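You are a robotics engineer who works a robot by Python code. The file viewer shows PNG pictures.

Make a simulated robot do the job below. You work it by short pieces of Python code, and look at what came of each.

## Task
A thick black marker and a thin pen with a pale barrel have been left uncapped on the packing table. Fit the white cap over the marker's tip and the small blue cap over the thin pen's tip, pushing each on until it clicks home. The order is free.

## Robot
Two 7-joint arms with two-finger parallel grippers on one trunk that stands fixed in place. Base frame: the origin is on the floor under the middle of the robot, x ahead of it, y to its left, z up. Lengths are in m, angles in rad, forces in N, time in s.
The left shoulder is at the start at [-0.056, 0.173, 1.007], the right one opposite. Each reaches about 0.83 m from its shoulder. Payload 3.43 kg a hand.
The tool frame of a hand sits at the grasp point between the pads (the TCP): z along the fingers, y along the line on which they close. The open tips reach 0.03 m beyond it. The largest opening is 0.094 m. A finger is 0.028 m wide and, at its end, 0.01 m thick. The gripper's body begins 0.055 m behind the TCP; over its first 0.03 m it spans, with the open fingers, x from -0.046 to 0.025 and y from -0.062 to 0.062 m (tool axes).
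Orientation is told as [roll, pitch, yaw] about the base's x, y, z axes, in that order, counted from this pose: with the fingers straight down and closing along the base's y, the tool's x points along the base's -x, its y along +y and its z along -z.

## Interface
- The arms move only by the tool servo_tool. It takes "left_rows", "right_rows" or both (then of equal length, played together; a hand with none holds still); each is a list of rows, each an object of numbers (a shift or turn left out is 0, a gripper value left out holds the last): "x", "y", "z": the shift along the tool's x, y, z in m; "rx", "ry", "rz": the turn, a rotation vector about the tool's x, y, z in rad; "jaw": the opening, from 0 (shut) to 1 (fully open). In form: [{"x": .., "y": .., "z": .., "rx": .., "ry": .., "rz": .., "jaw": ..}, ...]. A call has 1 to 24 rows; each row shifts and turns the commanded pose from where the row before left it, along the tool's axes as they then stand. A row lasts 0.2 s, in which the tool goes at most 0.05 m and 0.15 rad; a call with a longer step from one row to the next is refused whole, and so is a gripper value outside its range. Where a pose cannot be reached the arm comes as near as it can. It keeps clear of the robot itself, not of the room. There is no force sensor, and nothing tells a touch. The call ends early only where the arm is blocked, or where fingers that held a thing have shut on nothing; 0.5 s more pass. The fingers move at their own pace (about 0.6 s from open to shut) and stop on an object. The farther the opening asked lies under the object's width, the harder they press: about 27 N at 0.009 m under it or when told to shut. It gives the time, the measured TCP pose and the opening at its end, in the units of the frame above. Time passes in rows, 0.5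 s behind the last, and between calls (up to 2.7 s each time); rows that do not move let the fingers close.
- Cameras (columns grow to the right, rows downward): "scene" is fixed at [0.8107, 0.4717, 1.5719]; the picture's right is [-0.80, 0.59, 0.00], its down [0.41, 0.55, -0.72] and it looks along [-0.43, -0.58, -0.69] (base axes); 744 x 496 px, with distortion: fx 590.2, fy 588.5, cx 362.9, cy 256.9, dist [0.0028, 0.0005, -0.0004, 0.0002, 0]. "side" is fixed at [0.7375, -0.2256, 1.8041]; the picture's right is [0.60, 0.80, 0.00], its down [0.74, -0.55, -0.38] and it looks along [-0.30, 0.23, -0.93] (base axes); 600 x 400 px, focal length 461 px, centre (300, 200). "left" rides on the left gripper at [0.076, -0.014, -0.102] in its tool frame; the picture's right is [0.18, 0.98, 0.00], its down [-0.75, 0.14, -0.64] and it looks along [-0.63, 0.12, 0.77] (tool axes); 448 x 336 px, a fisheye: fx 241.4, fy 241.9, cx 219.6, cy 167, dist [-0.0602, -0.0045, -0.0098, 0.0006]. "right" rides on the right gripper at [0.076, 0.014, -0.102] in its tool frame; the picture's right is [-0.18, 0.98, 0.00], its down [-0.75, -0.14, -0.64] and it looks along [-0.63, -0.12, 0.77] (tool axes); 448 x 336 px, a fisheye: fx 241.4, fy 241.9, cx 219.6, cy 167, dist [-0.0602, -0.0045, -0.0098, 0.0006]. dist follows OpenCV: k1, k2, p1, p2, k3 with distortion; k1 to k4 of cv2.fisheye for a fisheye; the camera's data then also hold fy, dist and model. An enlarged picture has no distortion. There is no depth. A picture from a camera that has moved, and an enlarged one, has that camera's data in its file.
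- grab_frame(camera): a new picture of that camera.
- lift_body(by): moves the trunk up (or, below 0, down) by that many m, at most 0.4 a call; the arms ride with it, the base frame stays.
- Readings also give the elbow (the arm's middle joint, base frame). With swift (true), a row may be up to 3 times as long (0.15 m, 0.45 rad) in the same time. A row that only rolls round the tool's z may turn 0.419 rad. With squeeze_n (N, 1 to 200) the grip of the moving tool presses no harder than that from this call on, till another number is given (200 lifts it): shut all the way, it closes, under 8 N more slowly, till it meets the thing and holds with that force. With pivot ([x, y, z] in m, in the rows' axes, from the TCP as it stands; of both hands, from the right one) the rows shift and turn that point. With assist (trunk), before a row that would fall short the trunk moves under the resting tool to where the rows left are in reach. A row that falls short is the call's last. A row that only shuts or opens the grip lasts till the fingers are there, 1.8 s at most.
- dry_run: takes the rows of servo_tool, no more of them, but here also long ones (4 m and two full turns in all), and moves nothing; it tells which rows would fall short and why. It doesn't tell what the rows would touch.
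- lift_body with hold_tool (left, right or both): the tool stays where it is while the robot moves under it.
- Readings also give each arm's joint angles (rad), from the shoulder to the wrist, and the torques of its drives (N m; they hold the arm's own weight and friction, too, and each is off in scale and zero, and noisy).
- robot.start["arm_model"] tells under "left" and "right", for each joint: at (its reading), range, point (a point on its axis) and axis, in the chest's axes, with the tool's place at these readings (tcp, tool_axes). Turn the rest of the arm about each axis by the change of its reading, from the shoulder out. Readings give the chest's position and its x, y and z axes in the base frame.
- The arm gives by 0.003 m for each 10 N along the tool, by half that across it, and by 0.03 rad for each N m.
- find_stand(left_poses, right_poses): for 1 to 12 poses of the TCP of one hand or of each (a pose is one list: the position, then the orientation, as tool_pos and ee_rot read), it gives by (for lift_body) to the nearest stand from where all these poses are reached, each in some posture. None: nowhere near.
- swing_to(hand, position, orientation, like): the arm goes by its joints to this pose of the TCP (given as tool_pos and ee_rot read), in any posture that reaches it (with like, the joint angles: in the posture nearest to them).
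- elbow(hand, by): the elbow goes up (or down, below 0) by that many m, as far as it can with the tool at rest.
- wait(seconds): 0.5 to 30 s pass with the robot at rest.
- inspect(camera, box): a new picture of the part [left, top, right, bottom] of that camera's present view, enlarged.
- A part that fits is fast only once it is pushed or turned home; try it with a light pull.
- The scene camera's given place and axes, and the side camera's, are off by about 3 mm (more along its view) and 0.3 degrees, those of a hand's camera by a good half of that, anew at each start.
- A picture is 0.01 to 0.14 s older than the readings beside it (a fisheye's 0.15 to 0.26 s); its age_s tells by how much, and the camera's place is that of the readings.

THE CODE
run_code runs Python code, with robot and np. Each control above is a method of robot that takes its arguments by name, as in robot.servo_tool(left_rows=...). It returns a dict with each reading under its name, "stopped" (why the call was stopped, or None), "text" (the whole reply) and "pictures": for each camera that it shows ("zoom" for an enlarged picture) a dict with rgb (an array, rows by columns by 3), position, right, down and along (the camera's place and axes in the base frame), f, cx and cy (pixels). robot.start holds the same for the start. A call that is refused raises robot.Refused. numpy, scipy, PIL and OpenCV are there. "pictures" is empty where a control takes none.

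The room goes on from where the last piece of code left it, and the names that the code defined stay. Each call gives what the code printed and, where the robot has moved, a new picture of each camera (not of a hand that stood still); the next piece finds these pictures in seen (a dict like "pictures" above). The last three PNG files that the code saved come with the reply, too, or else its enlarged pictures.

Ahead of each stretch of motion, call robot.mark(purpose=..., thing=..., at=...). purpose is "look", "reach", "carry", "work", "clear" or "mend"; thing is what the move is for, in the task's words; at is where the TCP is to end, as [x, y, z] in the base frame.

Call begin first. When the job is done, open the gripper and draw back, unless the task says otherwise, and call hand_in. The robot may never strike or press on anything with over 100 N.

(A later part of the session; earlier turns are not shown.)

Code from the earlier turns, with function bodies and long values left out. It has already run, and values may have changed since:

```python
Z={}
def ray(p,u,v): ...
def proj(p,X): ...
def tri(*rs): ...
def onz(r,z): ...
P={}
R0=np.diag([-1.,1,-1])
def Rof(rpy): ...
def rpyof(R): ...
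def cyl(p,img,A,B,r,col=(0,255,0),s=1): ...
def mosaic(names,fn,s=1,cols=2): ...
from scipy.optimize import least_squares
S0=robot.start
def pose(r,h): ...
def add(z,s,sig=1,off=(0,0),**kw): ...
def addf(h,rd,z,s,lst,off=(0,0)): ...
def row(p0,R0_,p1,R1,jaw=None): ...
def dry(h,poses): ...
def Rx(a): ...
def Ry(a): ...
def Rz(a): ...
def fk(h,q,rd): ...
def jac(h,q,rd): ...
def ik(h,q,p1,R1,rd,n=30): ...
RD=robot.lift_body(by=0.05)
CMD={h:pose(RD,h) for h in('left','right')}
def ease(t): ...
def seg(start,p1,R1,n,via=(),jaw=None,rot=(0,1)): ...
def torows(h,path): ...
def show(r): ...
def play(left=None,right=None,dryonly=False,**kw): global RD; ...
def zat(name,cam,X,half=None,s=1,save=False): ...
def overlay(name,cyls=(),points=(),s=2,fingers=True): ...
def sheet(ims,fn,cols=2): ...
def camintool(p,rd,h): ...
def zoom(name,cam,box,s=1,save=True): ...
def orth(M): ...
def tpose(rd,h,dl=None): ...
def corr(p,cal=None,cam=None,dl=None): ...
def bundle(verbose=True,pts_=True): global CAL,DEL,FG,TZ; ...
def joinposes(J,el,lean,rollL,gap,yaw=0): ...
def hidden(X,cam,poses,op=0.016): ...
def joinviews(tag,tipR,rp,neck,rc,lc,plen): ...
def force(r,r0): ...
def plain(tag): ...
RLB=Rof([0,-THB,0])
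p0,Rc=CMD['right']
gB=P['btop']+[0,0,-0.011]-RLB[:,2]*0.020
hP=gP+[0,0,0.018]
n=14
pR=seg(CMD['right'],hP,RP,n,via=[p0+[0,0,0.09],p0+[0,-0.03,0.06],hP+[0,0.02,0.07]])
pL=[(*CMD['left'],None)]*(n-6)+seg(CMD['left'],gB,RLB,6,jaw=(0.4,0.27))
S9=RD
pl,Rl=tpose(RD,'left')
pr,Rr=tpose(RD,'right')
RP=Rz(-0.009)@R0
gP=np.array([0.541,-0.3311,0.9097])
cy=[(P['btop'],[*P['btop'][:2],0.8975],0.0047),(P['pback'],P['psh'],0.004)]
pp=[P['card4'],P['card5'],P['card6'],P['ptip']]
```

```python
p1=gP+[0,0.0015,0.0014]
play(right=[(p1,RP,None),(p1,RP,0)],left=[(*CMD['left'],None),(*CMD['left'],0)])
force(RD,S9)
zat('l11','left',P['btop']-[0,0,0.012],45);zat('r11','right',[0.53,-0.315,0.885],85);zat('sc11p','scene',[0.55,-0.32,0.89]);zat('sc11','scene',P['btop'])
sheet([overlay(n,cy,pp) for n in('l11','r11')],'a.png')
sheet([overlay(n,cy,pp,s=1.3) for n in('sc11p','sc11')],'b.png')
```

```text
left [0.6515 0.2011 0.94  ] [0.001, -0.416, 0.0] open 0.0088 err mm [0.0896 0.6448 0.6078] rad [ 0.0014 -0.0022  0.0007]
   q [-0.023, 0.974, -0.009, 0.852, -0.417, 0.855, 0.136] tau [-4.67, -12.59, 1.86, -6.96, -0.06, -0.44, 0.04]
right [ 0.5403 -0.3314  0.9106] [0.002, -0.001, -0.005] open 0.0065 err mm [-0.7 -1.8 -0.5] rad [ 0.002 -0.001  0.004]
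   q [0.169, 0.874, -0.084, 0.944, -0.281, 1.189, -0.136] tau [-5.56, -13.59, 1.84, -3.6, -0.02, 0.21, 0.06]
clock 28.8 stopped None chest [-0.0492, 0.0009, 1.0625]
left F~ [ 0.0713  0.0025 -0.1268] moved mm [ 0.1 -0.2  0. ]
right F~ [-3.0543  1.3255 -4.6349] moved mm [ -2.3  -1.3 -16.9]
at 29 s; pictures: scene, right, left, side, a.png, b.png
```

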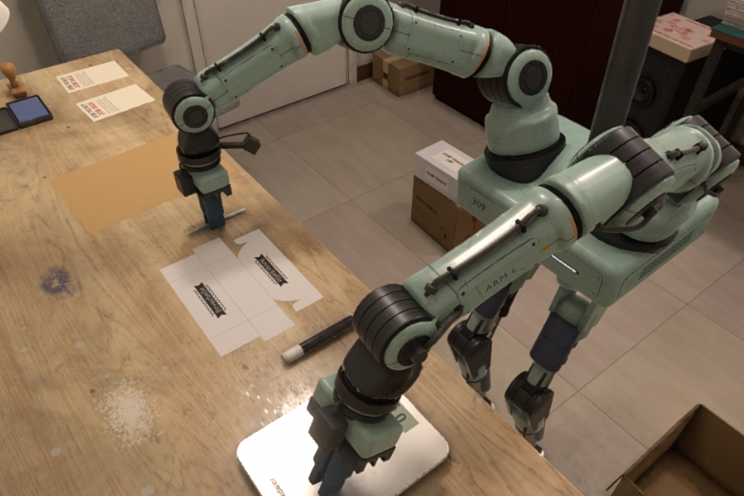

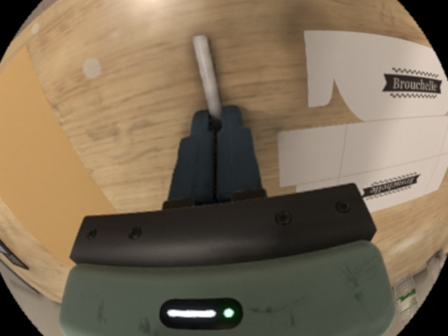

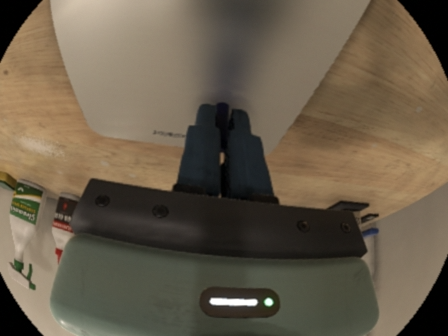

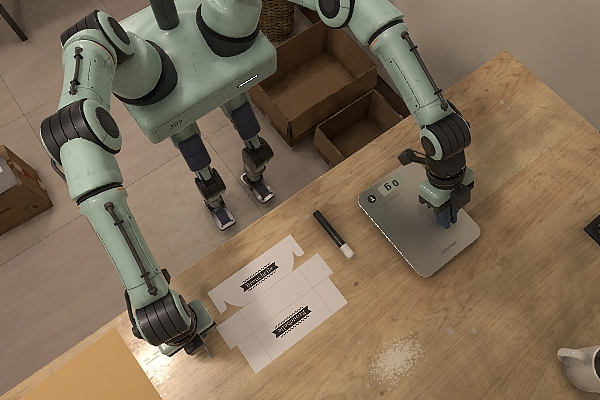

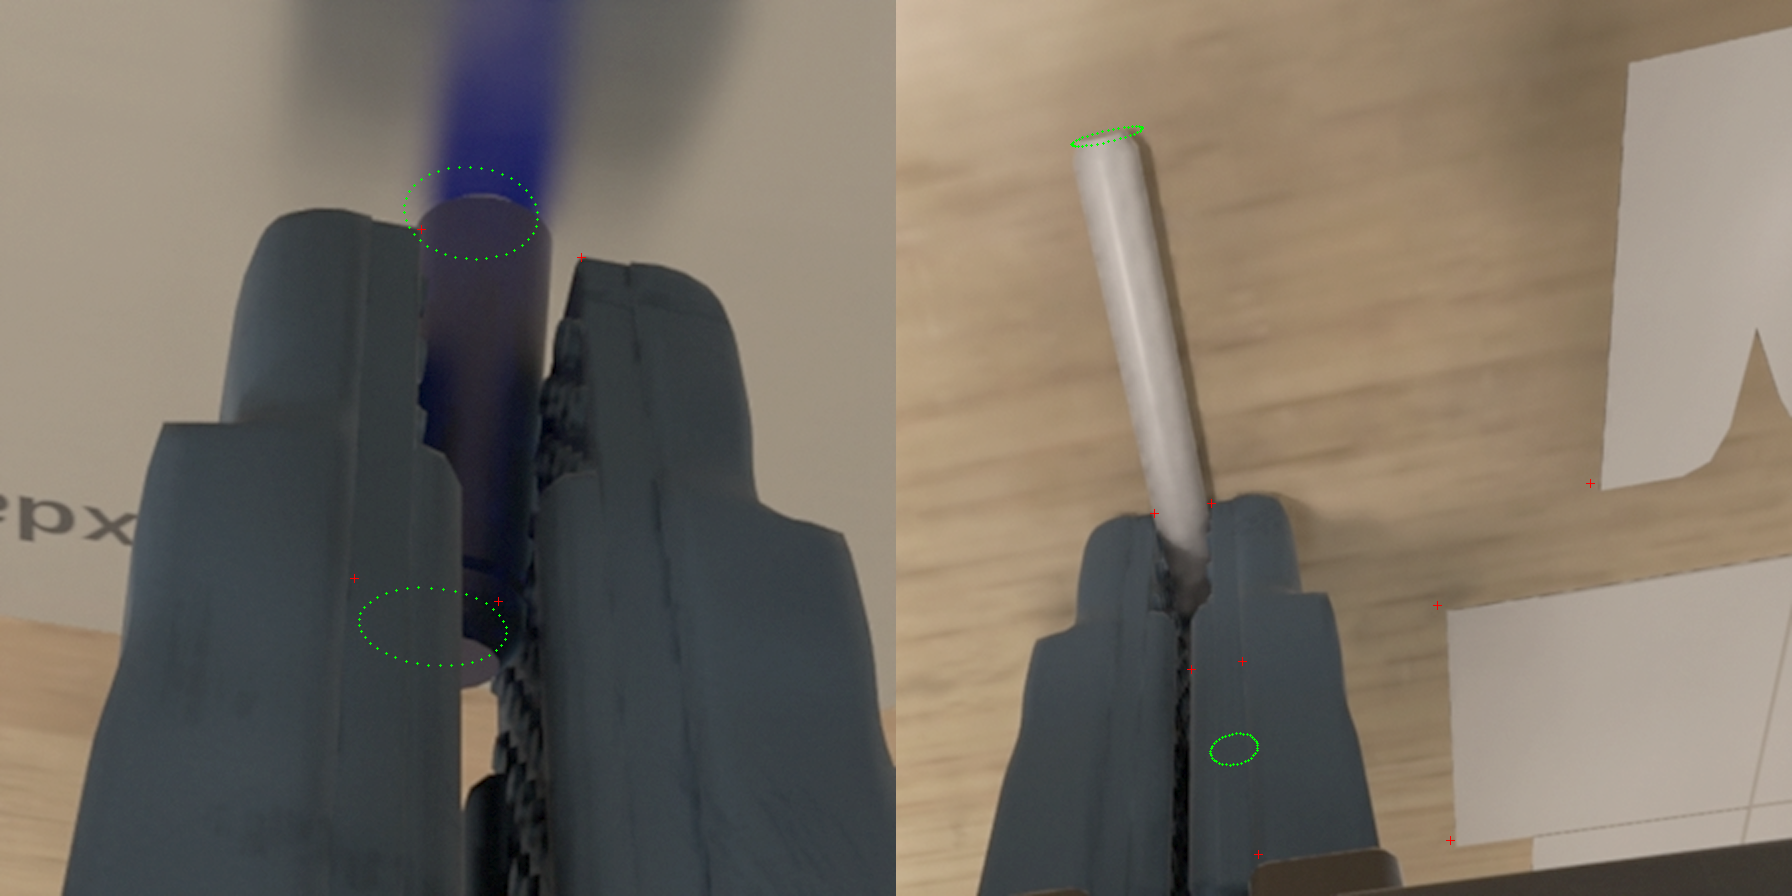

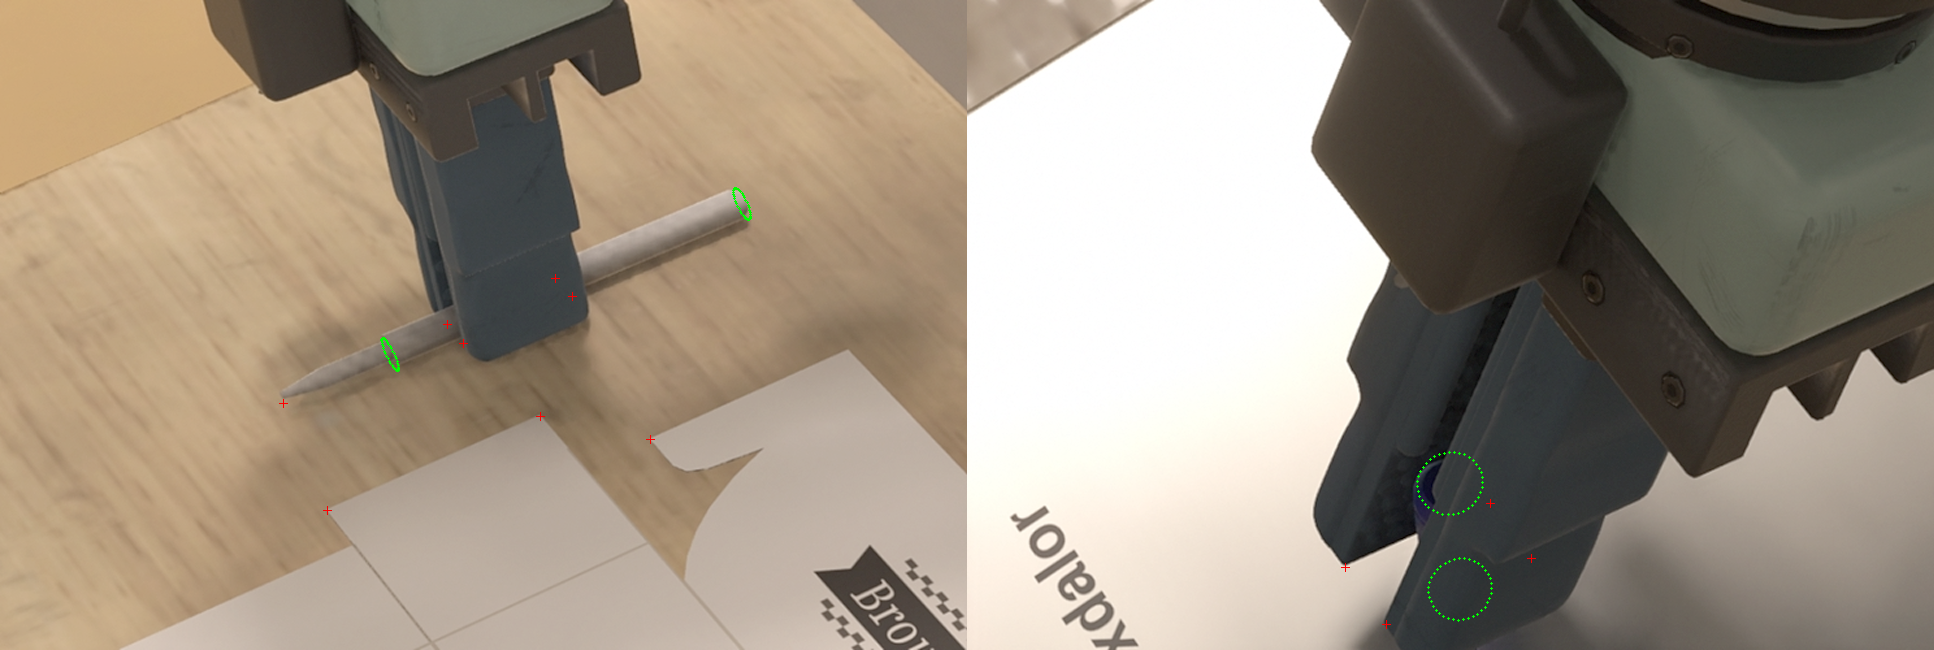

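```python
G2=RD
pl,Rl=np.array([0.6514,0.2005,0.9394]),pose(RD,'left')[1]
mouthL=Rl.T@(np.array([0.6606,0.2005,0.8982])-pl);mouthL[1]=0
axL=Rl.T@[0,0,-1.];axL[1]=0;axL/=np.linalg.norm(axL)
tipR=np.array([-0.0555,0,0.0265]);print(mouthL,axL)
J=np.array([0.53,0.01,1.03])
Lp,Rp,a=joinposes(J,0.1,0.45,0.40,0.008)
for c in('scene','side'):
    print('  ',c,[hidden(J+a*s,S0['pictures'][c]['position'],{'L':Lp,'R':Rp},0.008) for s in(-0.1,-0.035,-0.026,0,0.008)])
print('  ',ik('left',RD['left_joint angles'],*Lp,RD),'\n  ',ik('right',RD['right_joint angles'],*Rp,RD))
n=19
pL=seg(CMD['left'],*Lp,n,via=[CMD['left'][0]+[-0.01,0,0.10],Lp[0]+a*0.07],rot=(0.08,0.95))
pR=seg(CMD['right'],*Rp,n,via=[CMD['right'][0]+[0,0,0.13],Rp[0]-a*0.08],rot=(0.08,0.95))
robot.mark(purpose='carry',thing="the small blue cap to the thin pen's tip",at=[float(v) for v in Lp[0]])
play(left=pL,right=pR)
def joinviews(tag,tipR,rp=0.0038,neck=0.0265,rc=0.0047,lc=0.034,plen=0.116):
    pl,Rl=tpose(RD,'left');pr,Rr=tpose(RD,'right')
    T=pr+Rr@tipR;aa=-Rr[:,0];Mo=pl+Rl@mouthL;ac=Rl@axL
    zat('l'+tag,'left',Mo+ac*0.02,50);zat('sc'+tag,'scene',T-aa*0.02);zat('si'+tag,'side',T-aa*0.025);zat('r'+tag,'right',T-aa*0.08,60)
    plain(tag)
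joinviews('12',tipR)
```

```text
[0.0082 0.     0.0414] [0.4041 0.     0.9147]
   scene [[], [], [], [], []]
   side [[], [], [], [], []]
   (array([ 0.9069,  1.2528,  1.2908,  1.6535,  0.3463,  0.5129, -0.7813]), np.float64(5.732924253292992e-16), array([0.1983, 0.4148, 1.0548]), array([0.4453, 0.2491, 1.0178])) 
   (array([-0.2359,  0.5174,  0.1904,  1.5553, -0.7224,  0.7817, -0.8123]), np.float64(3.7295522944702006e-16), array([ 0.1816, -0.2148,  1.3115]), array([ 0.4293, -0.066 ,  1.2319]))
left [0.5208 0.0563 1.0314] [-1.644, -0.409, 0.412] open 0.0088 err mm [-0.7262 -3.0119  0.0529] rad [-0.0005 -0.0037  0.0008]
   q [0.885, 1.208, 1.232, 1.648, 0.483, 0.532, -0.888] tau [-3.48, -9.87, 7.11, -0.38, 0.45, 0.67, 0.07]
right [ 0.5156 -0.0494  1.0439] [-0.45, -0.095, 1.571] open 0.0065 err mm [-2.8734 -1.7951 -4.3019] rad [-0.005  -0.      0.0002]
   q [-0.215, 0.52, 0.22, 1.567, -0.756, 0.782, -0.784] tau [-5.45, -13.04, 4.36, -5.64, -0.22, -0.58, 0.05]
clock 33.2 stopped None chest [-0.0493, 0.0006, 1.0623]
at 33 s; pictures: scene, right, left, side, a.png, b.png, c.png
```

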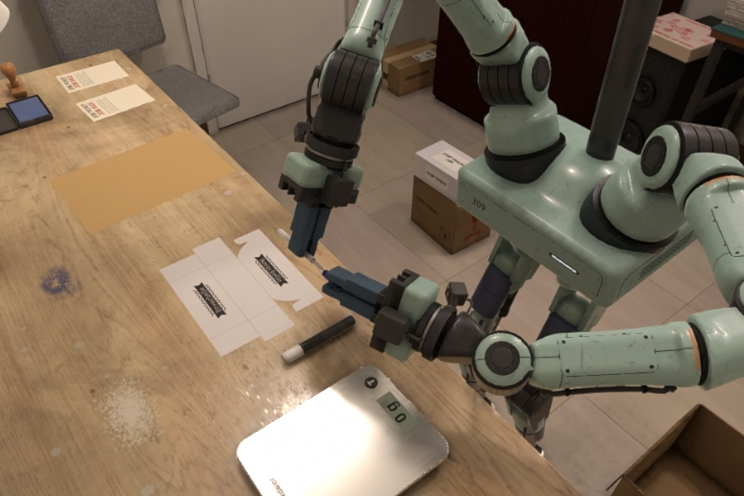

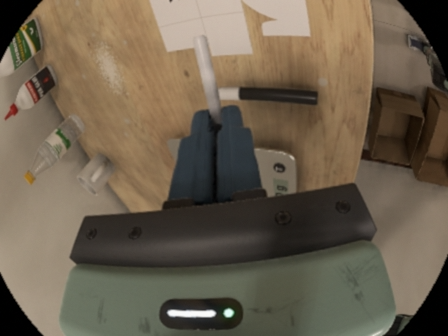

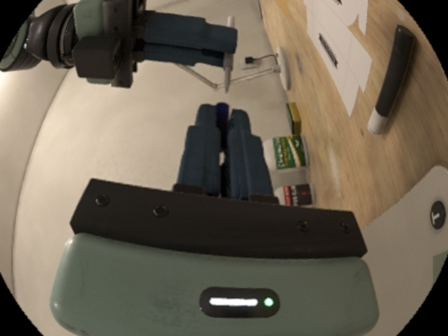

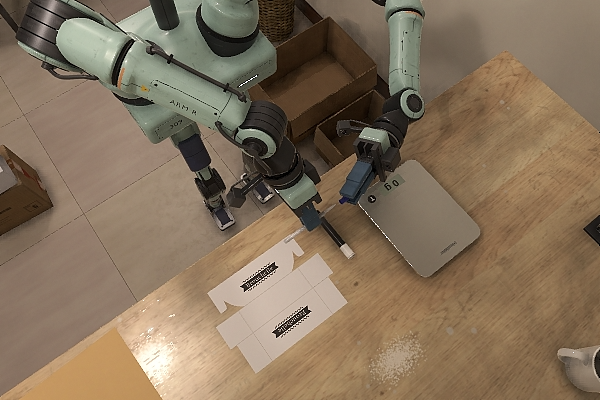

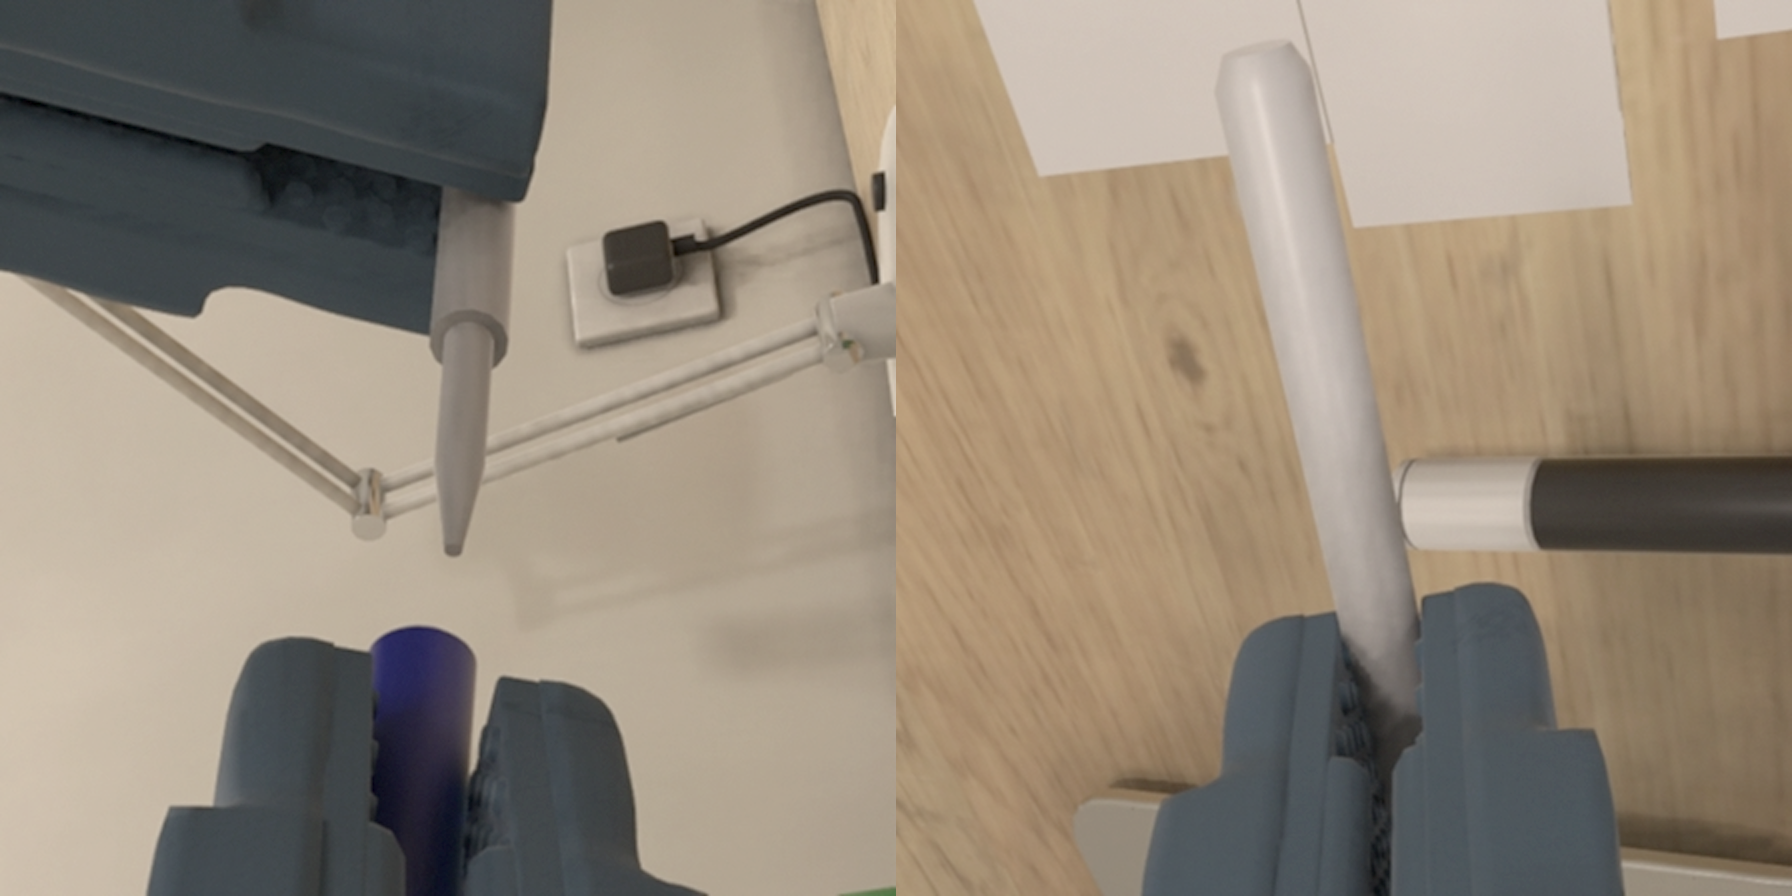

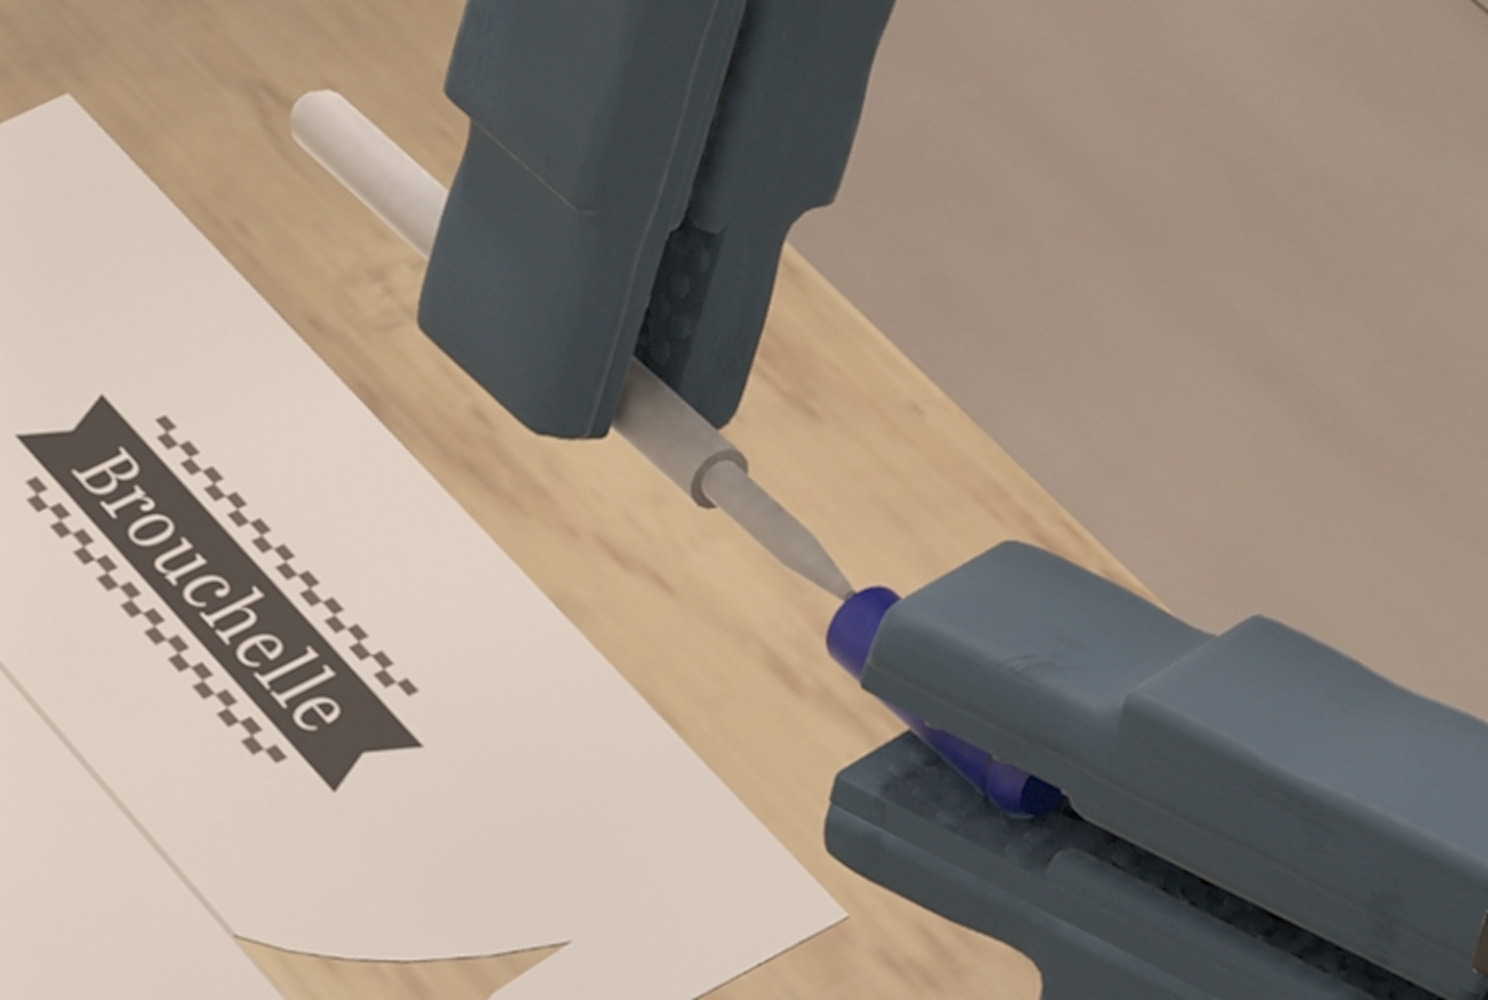

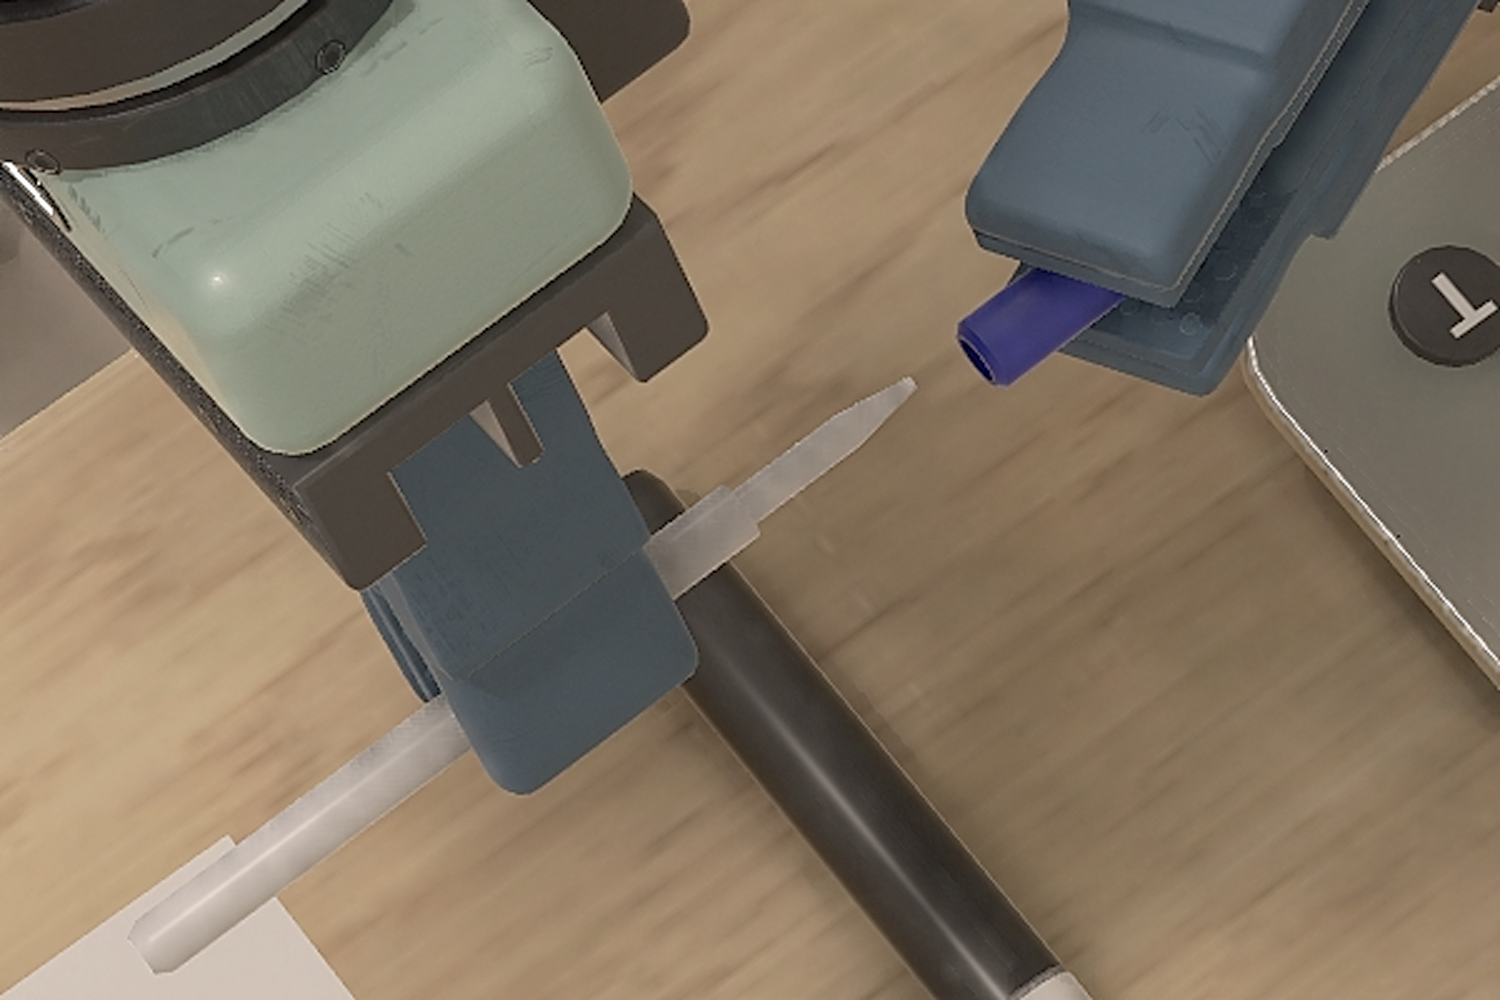

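```python
S12=RD
add('l12',2,t12=(453.5,549),s12=(468.5,340),m12=(423,663))
add('sc12',2,s12=(719.5,478.5),m12=(862,625));add('sc12',2,2,b12=(315,114))
add('si12',2.5,t12=(911,383.5),s12=(741.5,510.5),m12=(979,361),b12=(142,953))
add('r12',2,off=(896,0),b12=(1258,48))
addf('left',S12,'l12',2,[(1,-1,371,652),(1,1,500,677)])
addf('left',S12,'sc12',2,[(-1,-1,862,685),(-1,1,835,774)]);addf('right',S12,'sc12',2,[(-1,-1,609,436)])
addf('left',S12,'si12',2.5,[(1,-1,977,246),(-1,-1,1173,307)])
bundle(pts_=False)
pl,Rl=tpose(RD,'left');pr,Rr=tpose(RD,'right')
for k in('t12','s12','b12'): print(k,P[k],Rr.T@(P[k]-pr))
o,d=ray(corr(Z['sc12']),1041/2,793/2);ct=o+d*((pl-o)@Rl[:,1])/(d@Rl[:,1]);P['c12']=ct
o,d=ray(corr(Z['sc12']),862/2,625/2);P['m12b']=o+d*((pl-o)@Rl[:,1])/(d@Rl[:,1])
for k in('m12','m12b','c12'): print(k,P[k],Rl.T@(P[k]-pl),'in R',Rr.T@(P[k]-pr))
print('cap axis in R',Rr.T@Rl@axL,'model mouth in R',Rr.T@(pl+Rl@mouthL-pr))
```

```text
mback si_mark [0.866  2.1431]
pback sc_pen [-2.3771 -0.2361]
d3 l_cap [-2.6643 -0.9493]
d3 si_disp [ 1.1692 -2.7253]
s3 l3 [0.0761 2.1826]
s3 si3 [-3.5332  1.0856]
s12 si12 [-2.2303 -0.0681]
right -1 1 r_f2 [-1.1873 -9.2666]
left -1 1 l1 [ 0.4324 -3.8598]
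left -1 1 si1 [-2.0152 -0.011 ]
left 1 -1 si3 [ 3.6111 -0.5769]
left -1 -1 si3 [ 3.1839 -1.3706]
left -1 -1 sc9 [-3.2681 -1.7186]
scene [ 0.0004  0.0039 -0.0012 -0.0018  0.0037  0.0053]
side [-0.0011 -0.0018 -0.003  -0.0027 -0.0035 -0.0002]
left [-0.0008  0.0018 -0.0047 -0.0003  0.0005 -0.0014]
right [ 0.0002  0.0004 -0.001   0.0008 -0.0022  0.0012]
(0.0, 'left') [-0.0007 -0.0009  0.0002 -0.0004  0.0007  0.0007]
(0.0, 'right') [-0.0002 -0.0007  0.0001 -0.0006  0.0013  0.0008]
(4.3, 'left') [-0.      0.0007 -0.0004  0.0009  0.0013 -0.0008]
(4.3, 'right') [ 0.0008  0.0003  0.0002  0.0008 -0.0006 -0.0014]
(11.0, 'left') [ 0.0005 -0.0001 -0.0004 -0.0001 -0.0001  0.0013]
(11.0, 'right') [-0.0001 -0.0006  0.0006 -0.     -0.0001 -0.0001]
(22.7, 'left') [-0.0003 -0.0001  0.0007 -0.0001 -0.0001 -0.0002]
(22.7, 'right') [-0.0001  0.001  -0.0003  0.0005 -0.     -0.0001]
(26.9, 'left') [ 0.     -0.0008 -0.0005  0.0004  0.0002  0.0002]
(26.9, 'right') [-0.0006  0.0008  0.0019  0.0005 -0.0002 -0.0011]
(33.2, 'left') [ 0.0014  0.0005 -0.0013  0.0013 -0.0006  0.0017]
(33.2, 'right') [-0.0004 -0.0001 -0.0003  0.0001  0.0001 -0.0002]
finger,table [0.0137 0.0293 0.0009 0.8798] [0.0001 0.0004 0.0001 0.0005] cost 99.71996335087593
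t12 [0.5266 0.0075 1.0255] [-0.0551 -0.      0.026 ]
s12 [ 0.5265 -0.0185  1.0229] [-0.029   0.0001  0.0262]
b12 [ 0.5264 -0.1075  1.0144] [0.0605 0.0002 0.0261]
m12 [0.5307 0.0158 1.0295] [0.0083 0.0001 0.041 ] in R [-0.0637 -0.0051  0.025 ]
m12b [0.5305 0.0159 1.0295] [0.0084 0.     0.0409] in R [-0.0638 -0.0049  0.0249]
c12 [0.5316 0.0509 1.0335] [-0.0071 -0.      0.0092] in R [-0.099  -0.0062  0.0248]
cap axis in R [ 1.     -0.0002  0.0064] model mouth in R [-0.0634 -0.0053  0.0249]
at 33 s; pictures: none, as the robot has not moved
```

```python
aW=-Rr[:,0];tipR=np.array([-0.0551,0,0.026]);mouthL=np.array([0.0083,0,0.041])
lat=Rr@np.array([0,0.0051,0.0011])
CMD['left']=(pose(RD,'left')[0],CMD['left'][1]);CMD['right']=(pose(RD,'right')[0],CMD['right'][1])
p0,Rc=CMD['left'];p1=p0+lat-aW*0.0105
robot.mark(purpose='work',thing="the small blue cap onto the thin pen's tip",at=[float(v) for v in p1])
play(left=seg(CMD['left'],p1,Rc,5,via=[p0+lat-aW*0.002]))
joinviews('13',tipR)
```

```text
left [0.5165 0.0478 1.0274] [-1.644, -0.409, 0.412] open 0.0088 err mm [-0.1855  1.6477  0.191 ] rad [-0.0005 -0.0037  0.0008]
   q [0.885, 1.223, 1.239, 1.676, 0.483, 0.499, -0.906] tau [-3.55, -9.51, 7.25, -0.12, 0.48, 0.64, 0.03]
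right [ 0.5156 -0.0493  1.0439] [-0.45, -0.095, 1.571] open 0.0065 err mm [0.  0.1 0. ] rad [-0.005  -0.      0.0002]
   q [-0.215, 0.52, 0.22, 1.567, -0.756, 0.784, -0.785] tau [-5.59, -12.79, 4.38, -5.77, -0.32, -0.51, 0.05]
clock 34.5 stopped None chest [-0.0494, 0.0007, 1.0623]
at 35 s; pictures: scene, left, side, a.png, b.png, c.png
```

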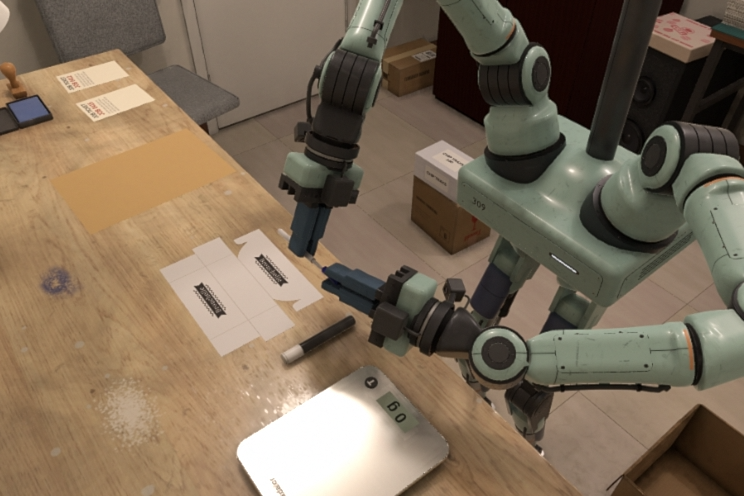

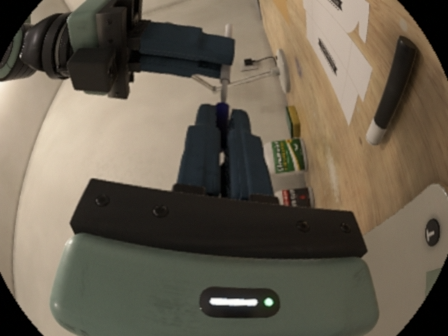

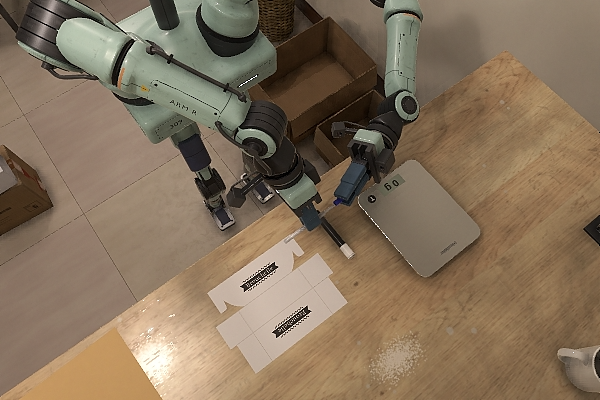

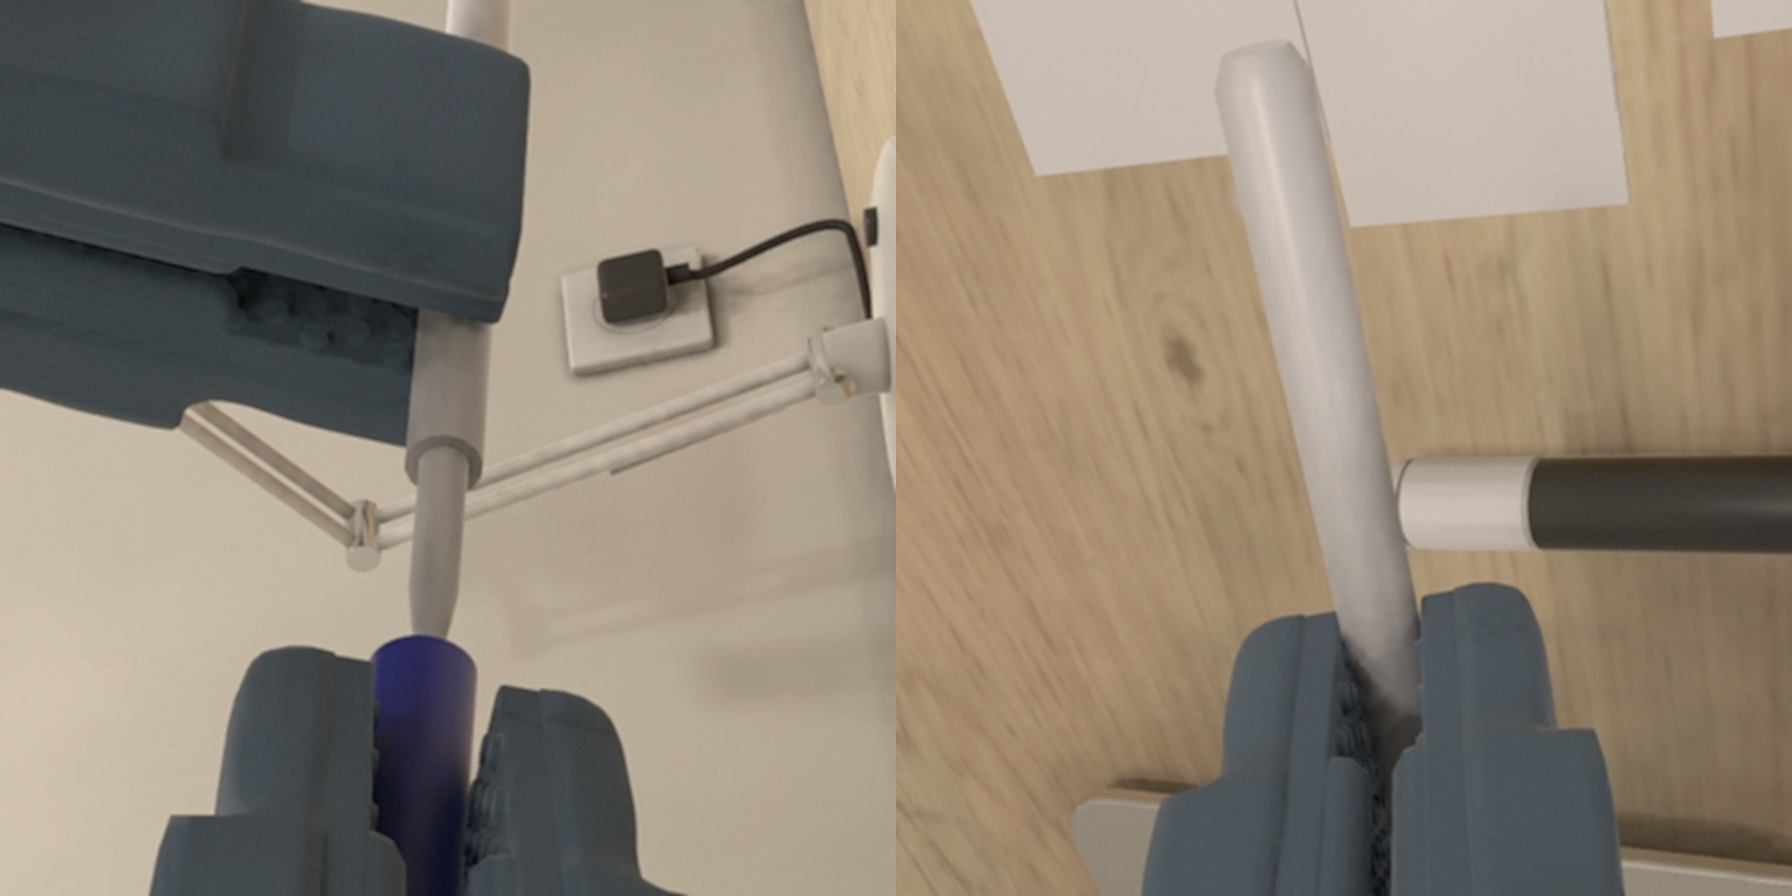

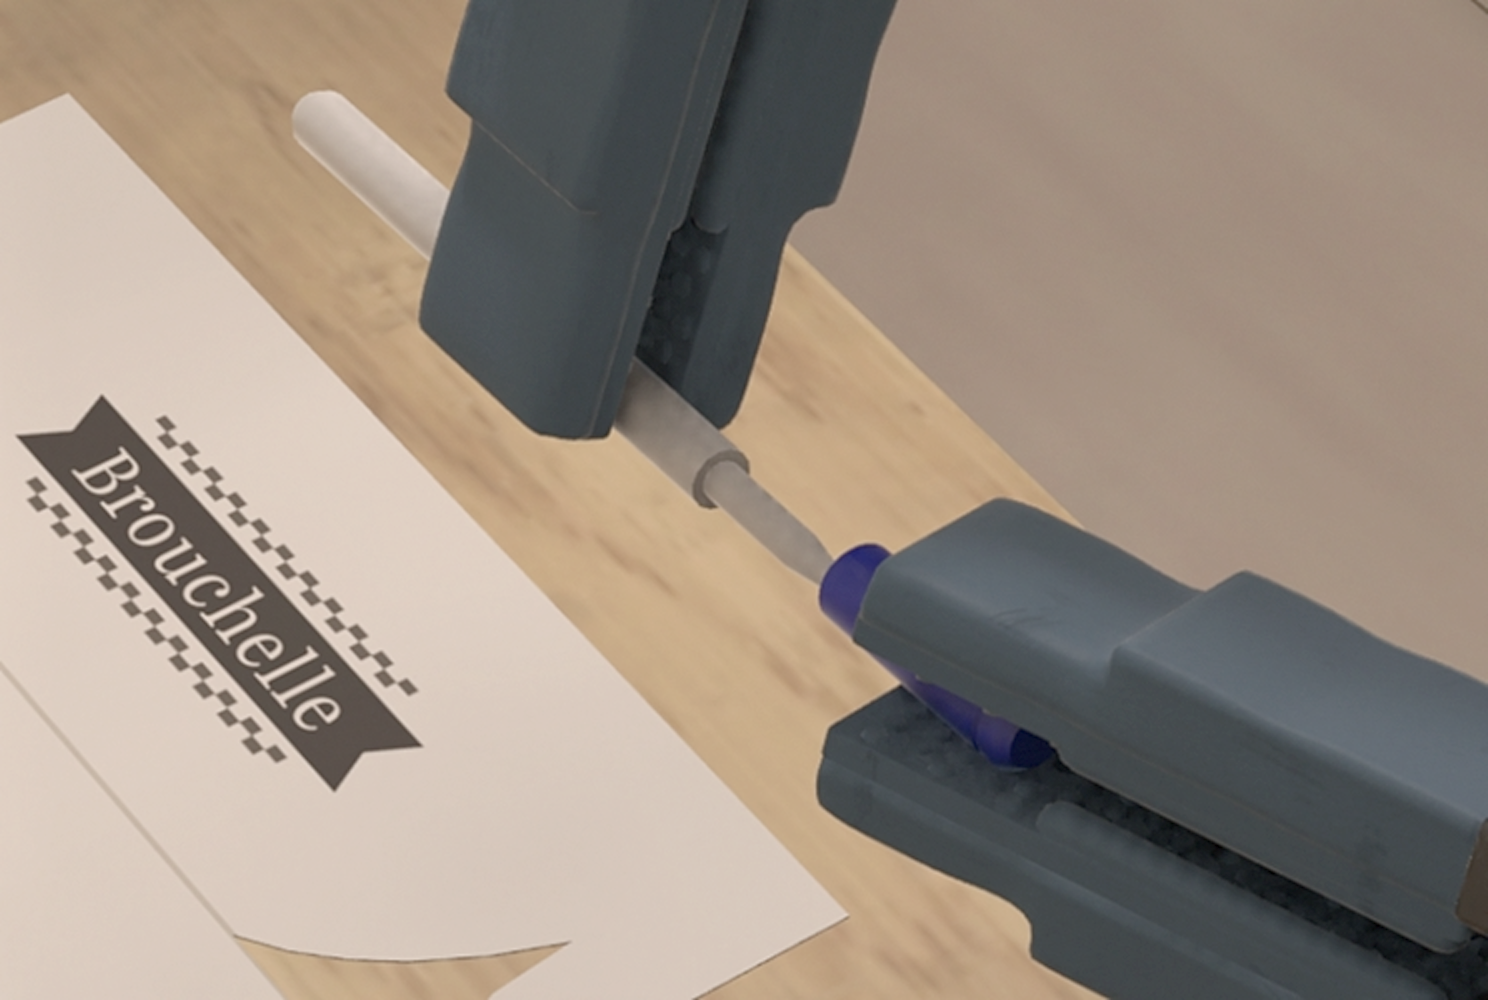

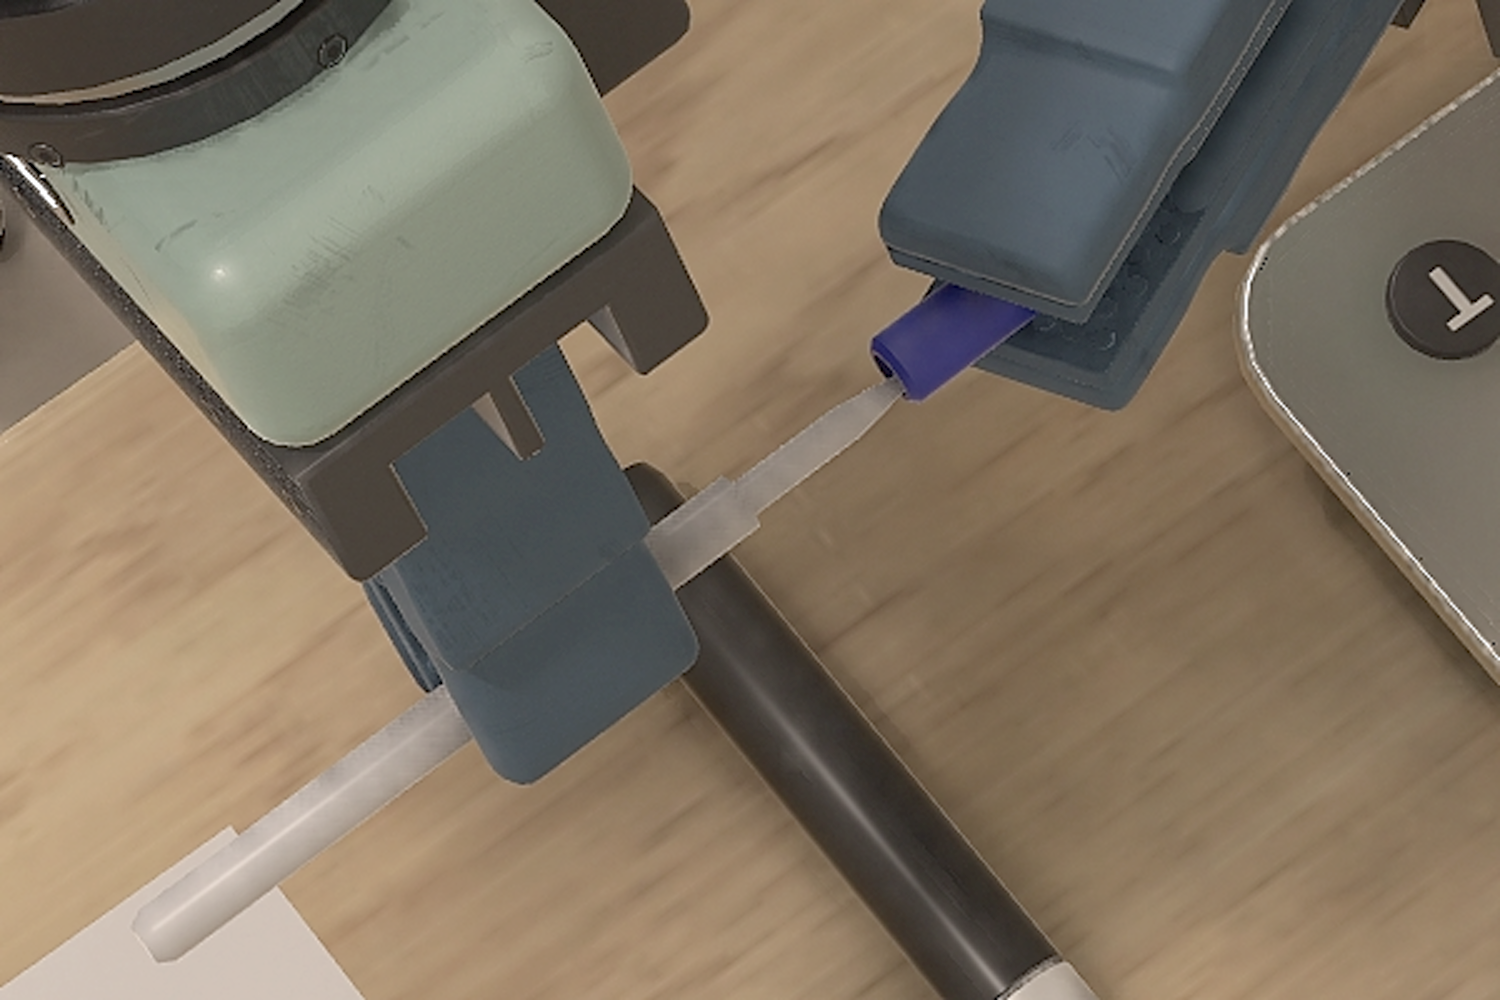

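```python
S13=RD
def tri3(tag,l,sc,si):
    return tri(ray(corr(Z['l'+tag]),l[0]/2,l[1]/2),ray(corr(Z['sc'+tag]),sc[0]/2,sc[1]/2),ray(corr(Z['si'+tag]),si[0]/2.5,si[1]/2.5))
m,e=tri3('13',(423,672),(855,582),(892.5,376));s,e2=tri3('13',(443.5,463),(721,478.5),(743,501))
print(Rr.T@(m-s),e,e2)
m0,_=tri3('12',(423,663),(862,625),(979,361));s0,_=tri3('12',(468.5,340),(719.5,478.5),(741.5,510.5));t0=P['t12']
print(Rr.T@(m0-s0),Rr.T@(m-m0),Rr.T@(s-s0))
```

```text
[-0.0249  0.0006 -0.0007] [-0.0001 -0.      0.0006] [-0.001  -0.0008  0.0006]
[-0.0344 -0.005  -0.0012] [ 0.0093  0.0054 -0.0003] [-0.0001 -0.0001 -0.0007]
at 35 s; pictures: none, as the robot has not moved
```

```python
def rel3(tag,X,dl,dsc,dsi):
    cs=[(corr(Z[c+tag]),np.array(d)/k) for c,d,k in(('l',dl,2),('sc',dsc,2),('si',dsi,2.5))]
    f=lambda d:np.concatenate([proj(c,X+d)-proj(c,X)-o for c,o in cs])
    r=least_squares(f,np.zeros(3),x_scale=1e-3);return r.x,r.fun
d,res=rel3('13',s,(423-443.5,672-463),(855-721,582-478.5),(892.5-743,376-501));dR=Rr.T@d;print(dR,res)
assert np.abs(dR[1:]).max()<0.002
lat=-Rr@np.array([0,dR[1],dR[2]])
p0,Rc=CMD['left'];p1=p0+lat-aW*0.022
path=[(p0+lat*0.6-aW*0.001,Rc,None)]+[(p0+lat-aW*k,Rc,None) for k in(0.003,0.006,0.0095,0.0135,0.017,0.020,0.022)]
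robot.mark(purpose='work',thing="slide the small blue cap down the thin pen's neck",at=[float(v) for v in p1])
play(left=path);force(RD,S13)
joinviews('14',tipR)
```

```text
[-0.0254  0.0004 -0.0007] [-1.2323 -3.6195 -1.317   1.8469  4.6546 -1.278 ]
left [0.5171 0.0267 1.0246] [-1.642, -0.409, 0.414] open 0.0088 err mm [-0.2393  2.4038 -0.0528] rad [ 0.0012 -0.003   0.0036]
   q [0.848, 1.251, 1.244, 1.686, 0.485, 0.445, -0.923] tau [-3.94, -9.65, 7.17, 0.09, 0.36, 1.16, 0.05]
right [ 0.5153 -0.0493  1.0441] [-0.45, -0.095, 1.569] open 0.0065 err mm [-0.3  0.1  0.2] rad [-0.005   0.     -0.0018]
   q [-0.213, 0.52, 0.222, 1.567, -0.754, 0.784, -0.787] tau [-5.21, -13.05, 4.26, -6.11, -0.38, -0.69, 0.08]
clock 36.7 stopped None chest [-0.0493, 0.0007, 1.0623]
left F~ [-0.875  -0.2386  0.2004] moved mm [  0.6 -21.1  -2.8]
right F~ [ 0.968  -0.3712  0.2123] moved mm [-0.3  0.   0.2]
at 37 s; pictures: scene, left, side, a.png, b.png, c.png
```

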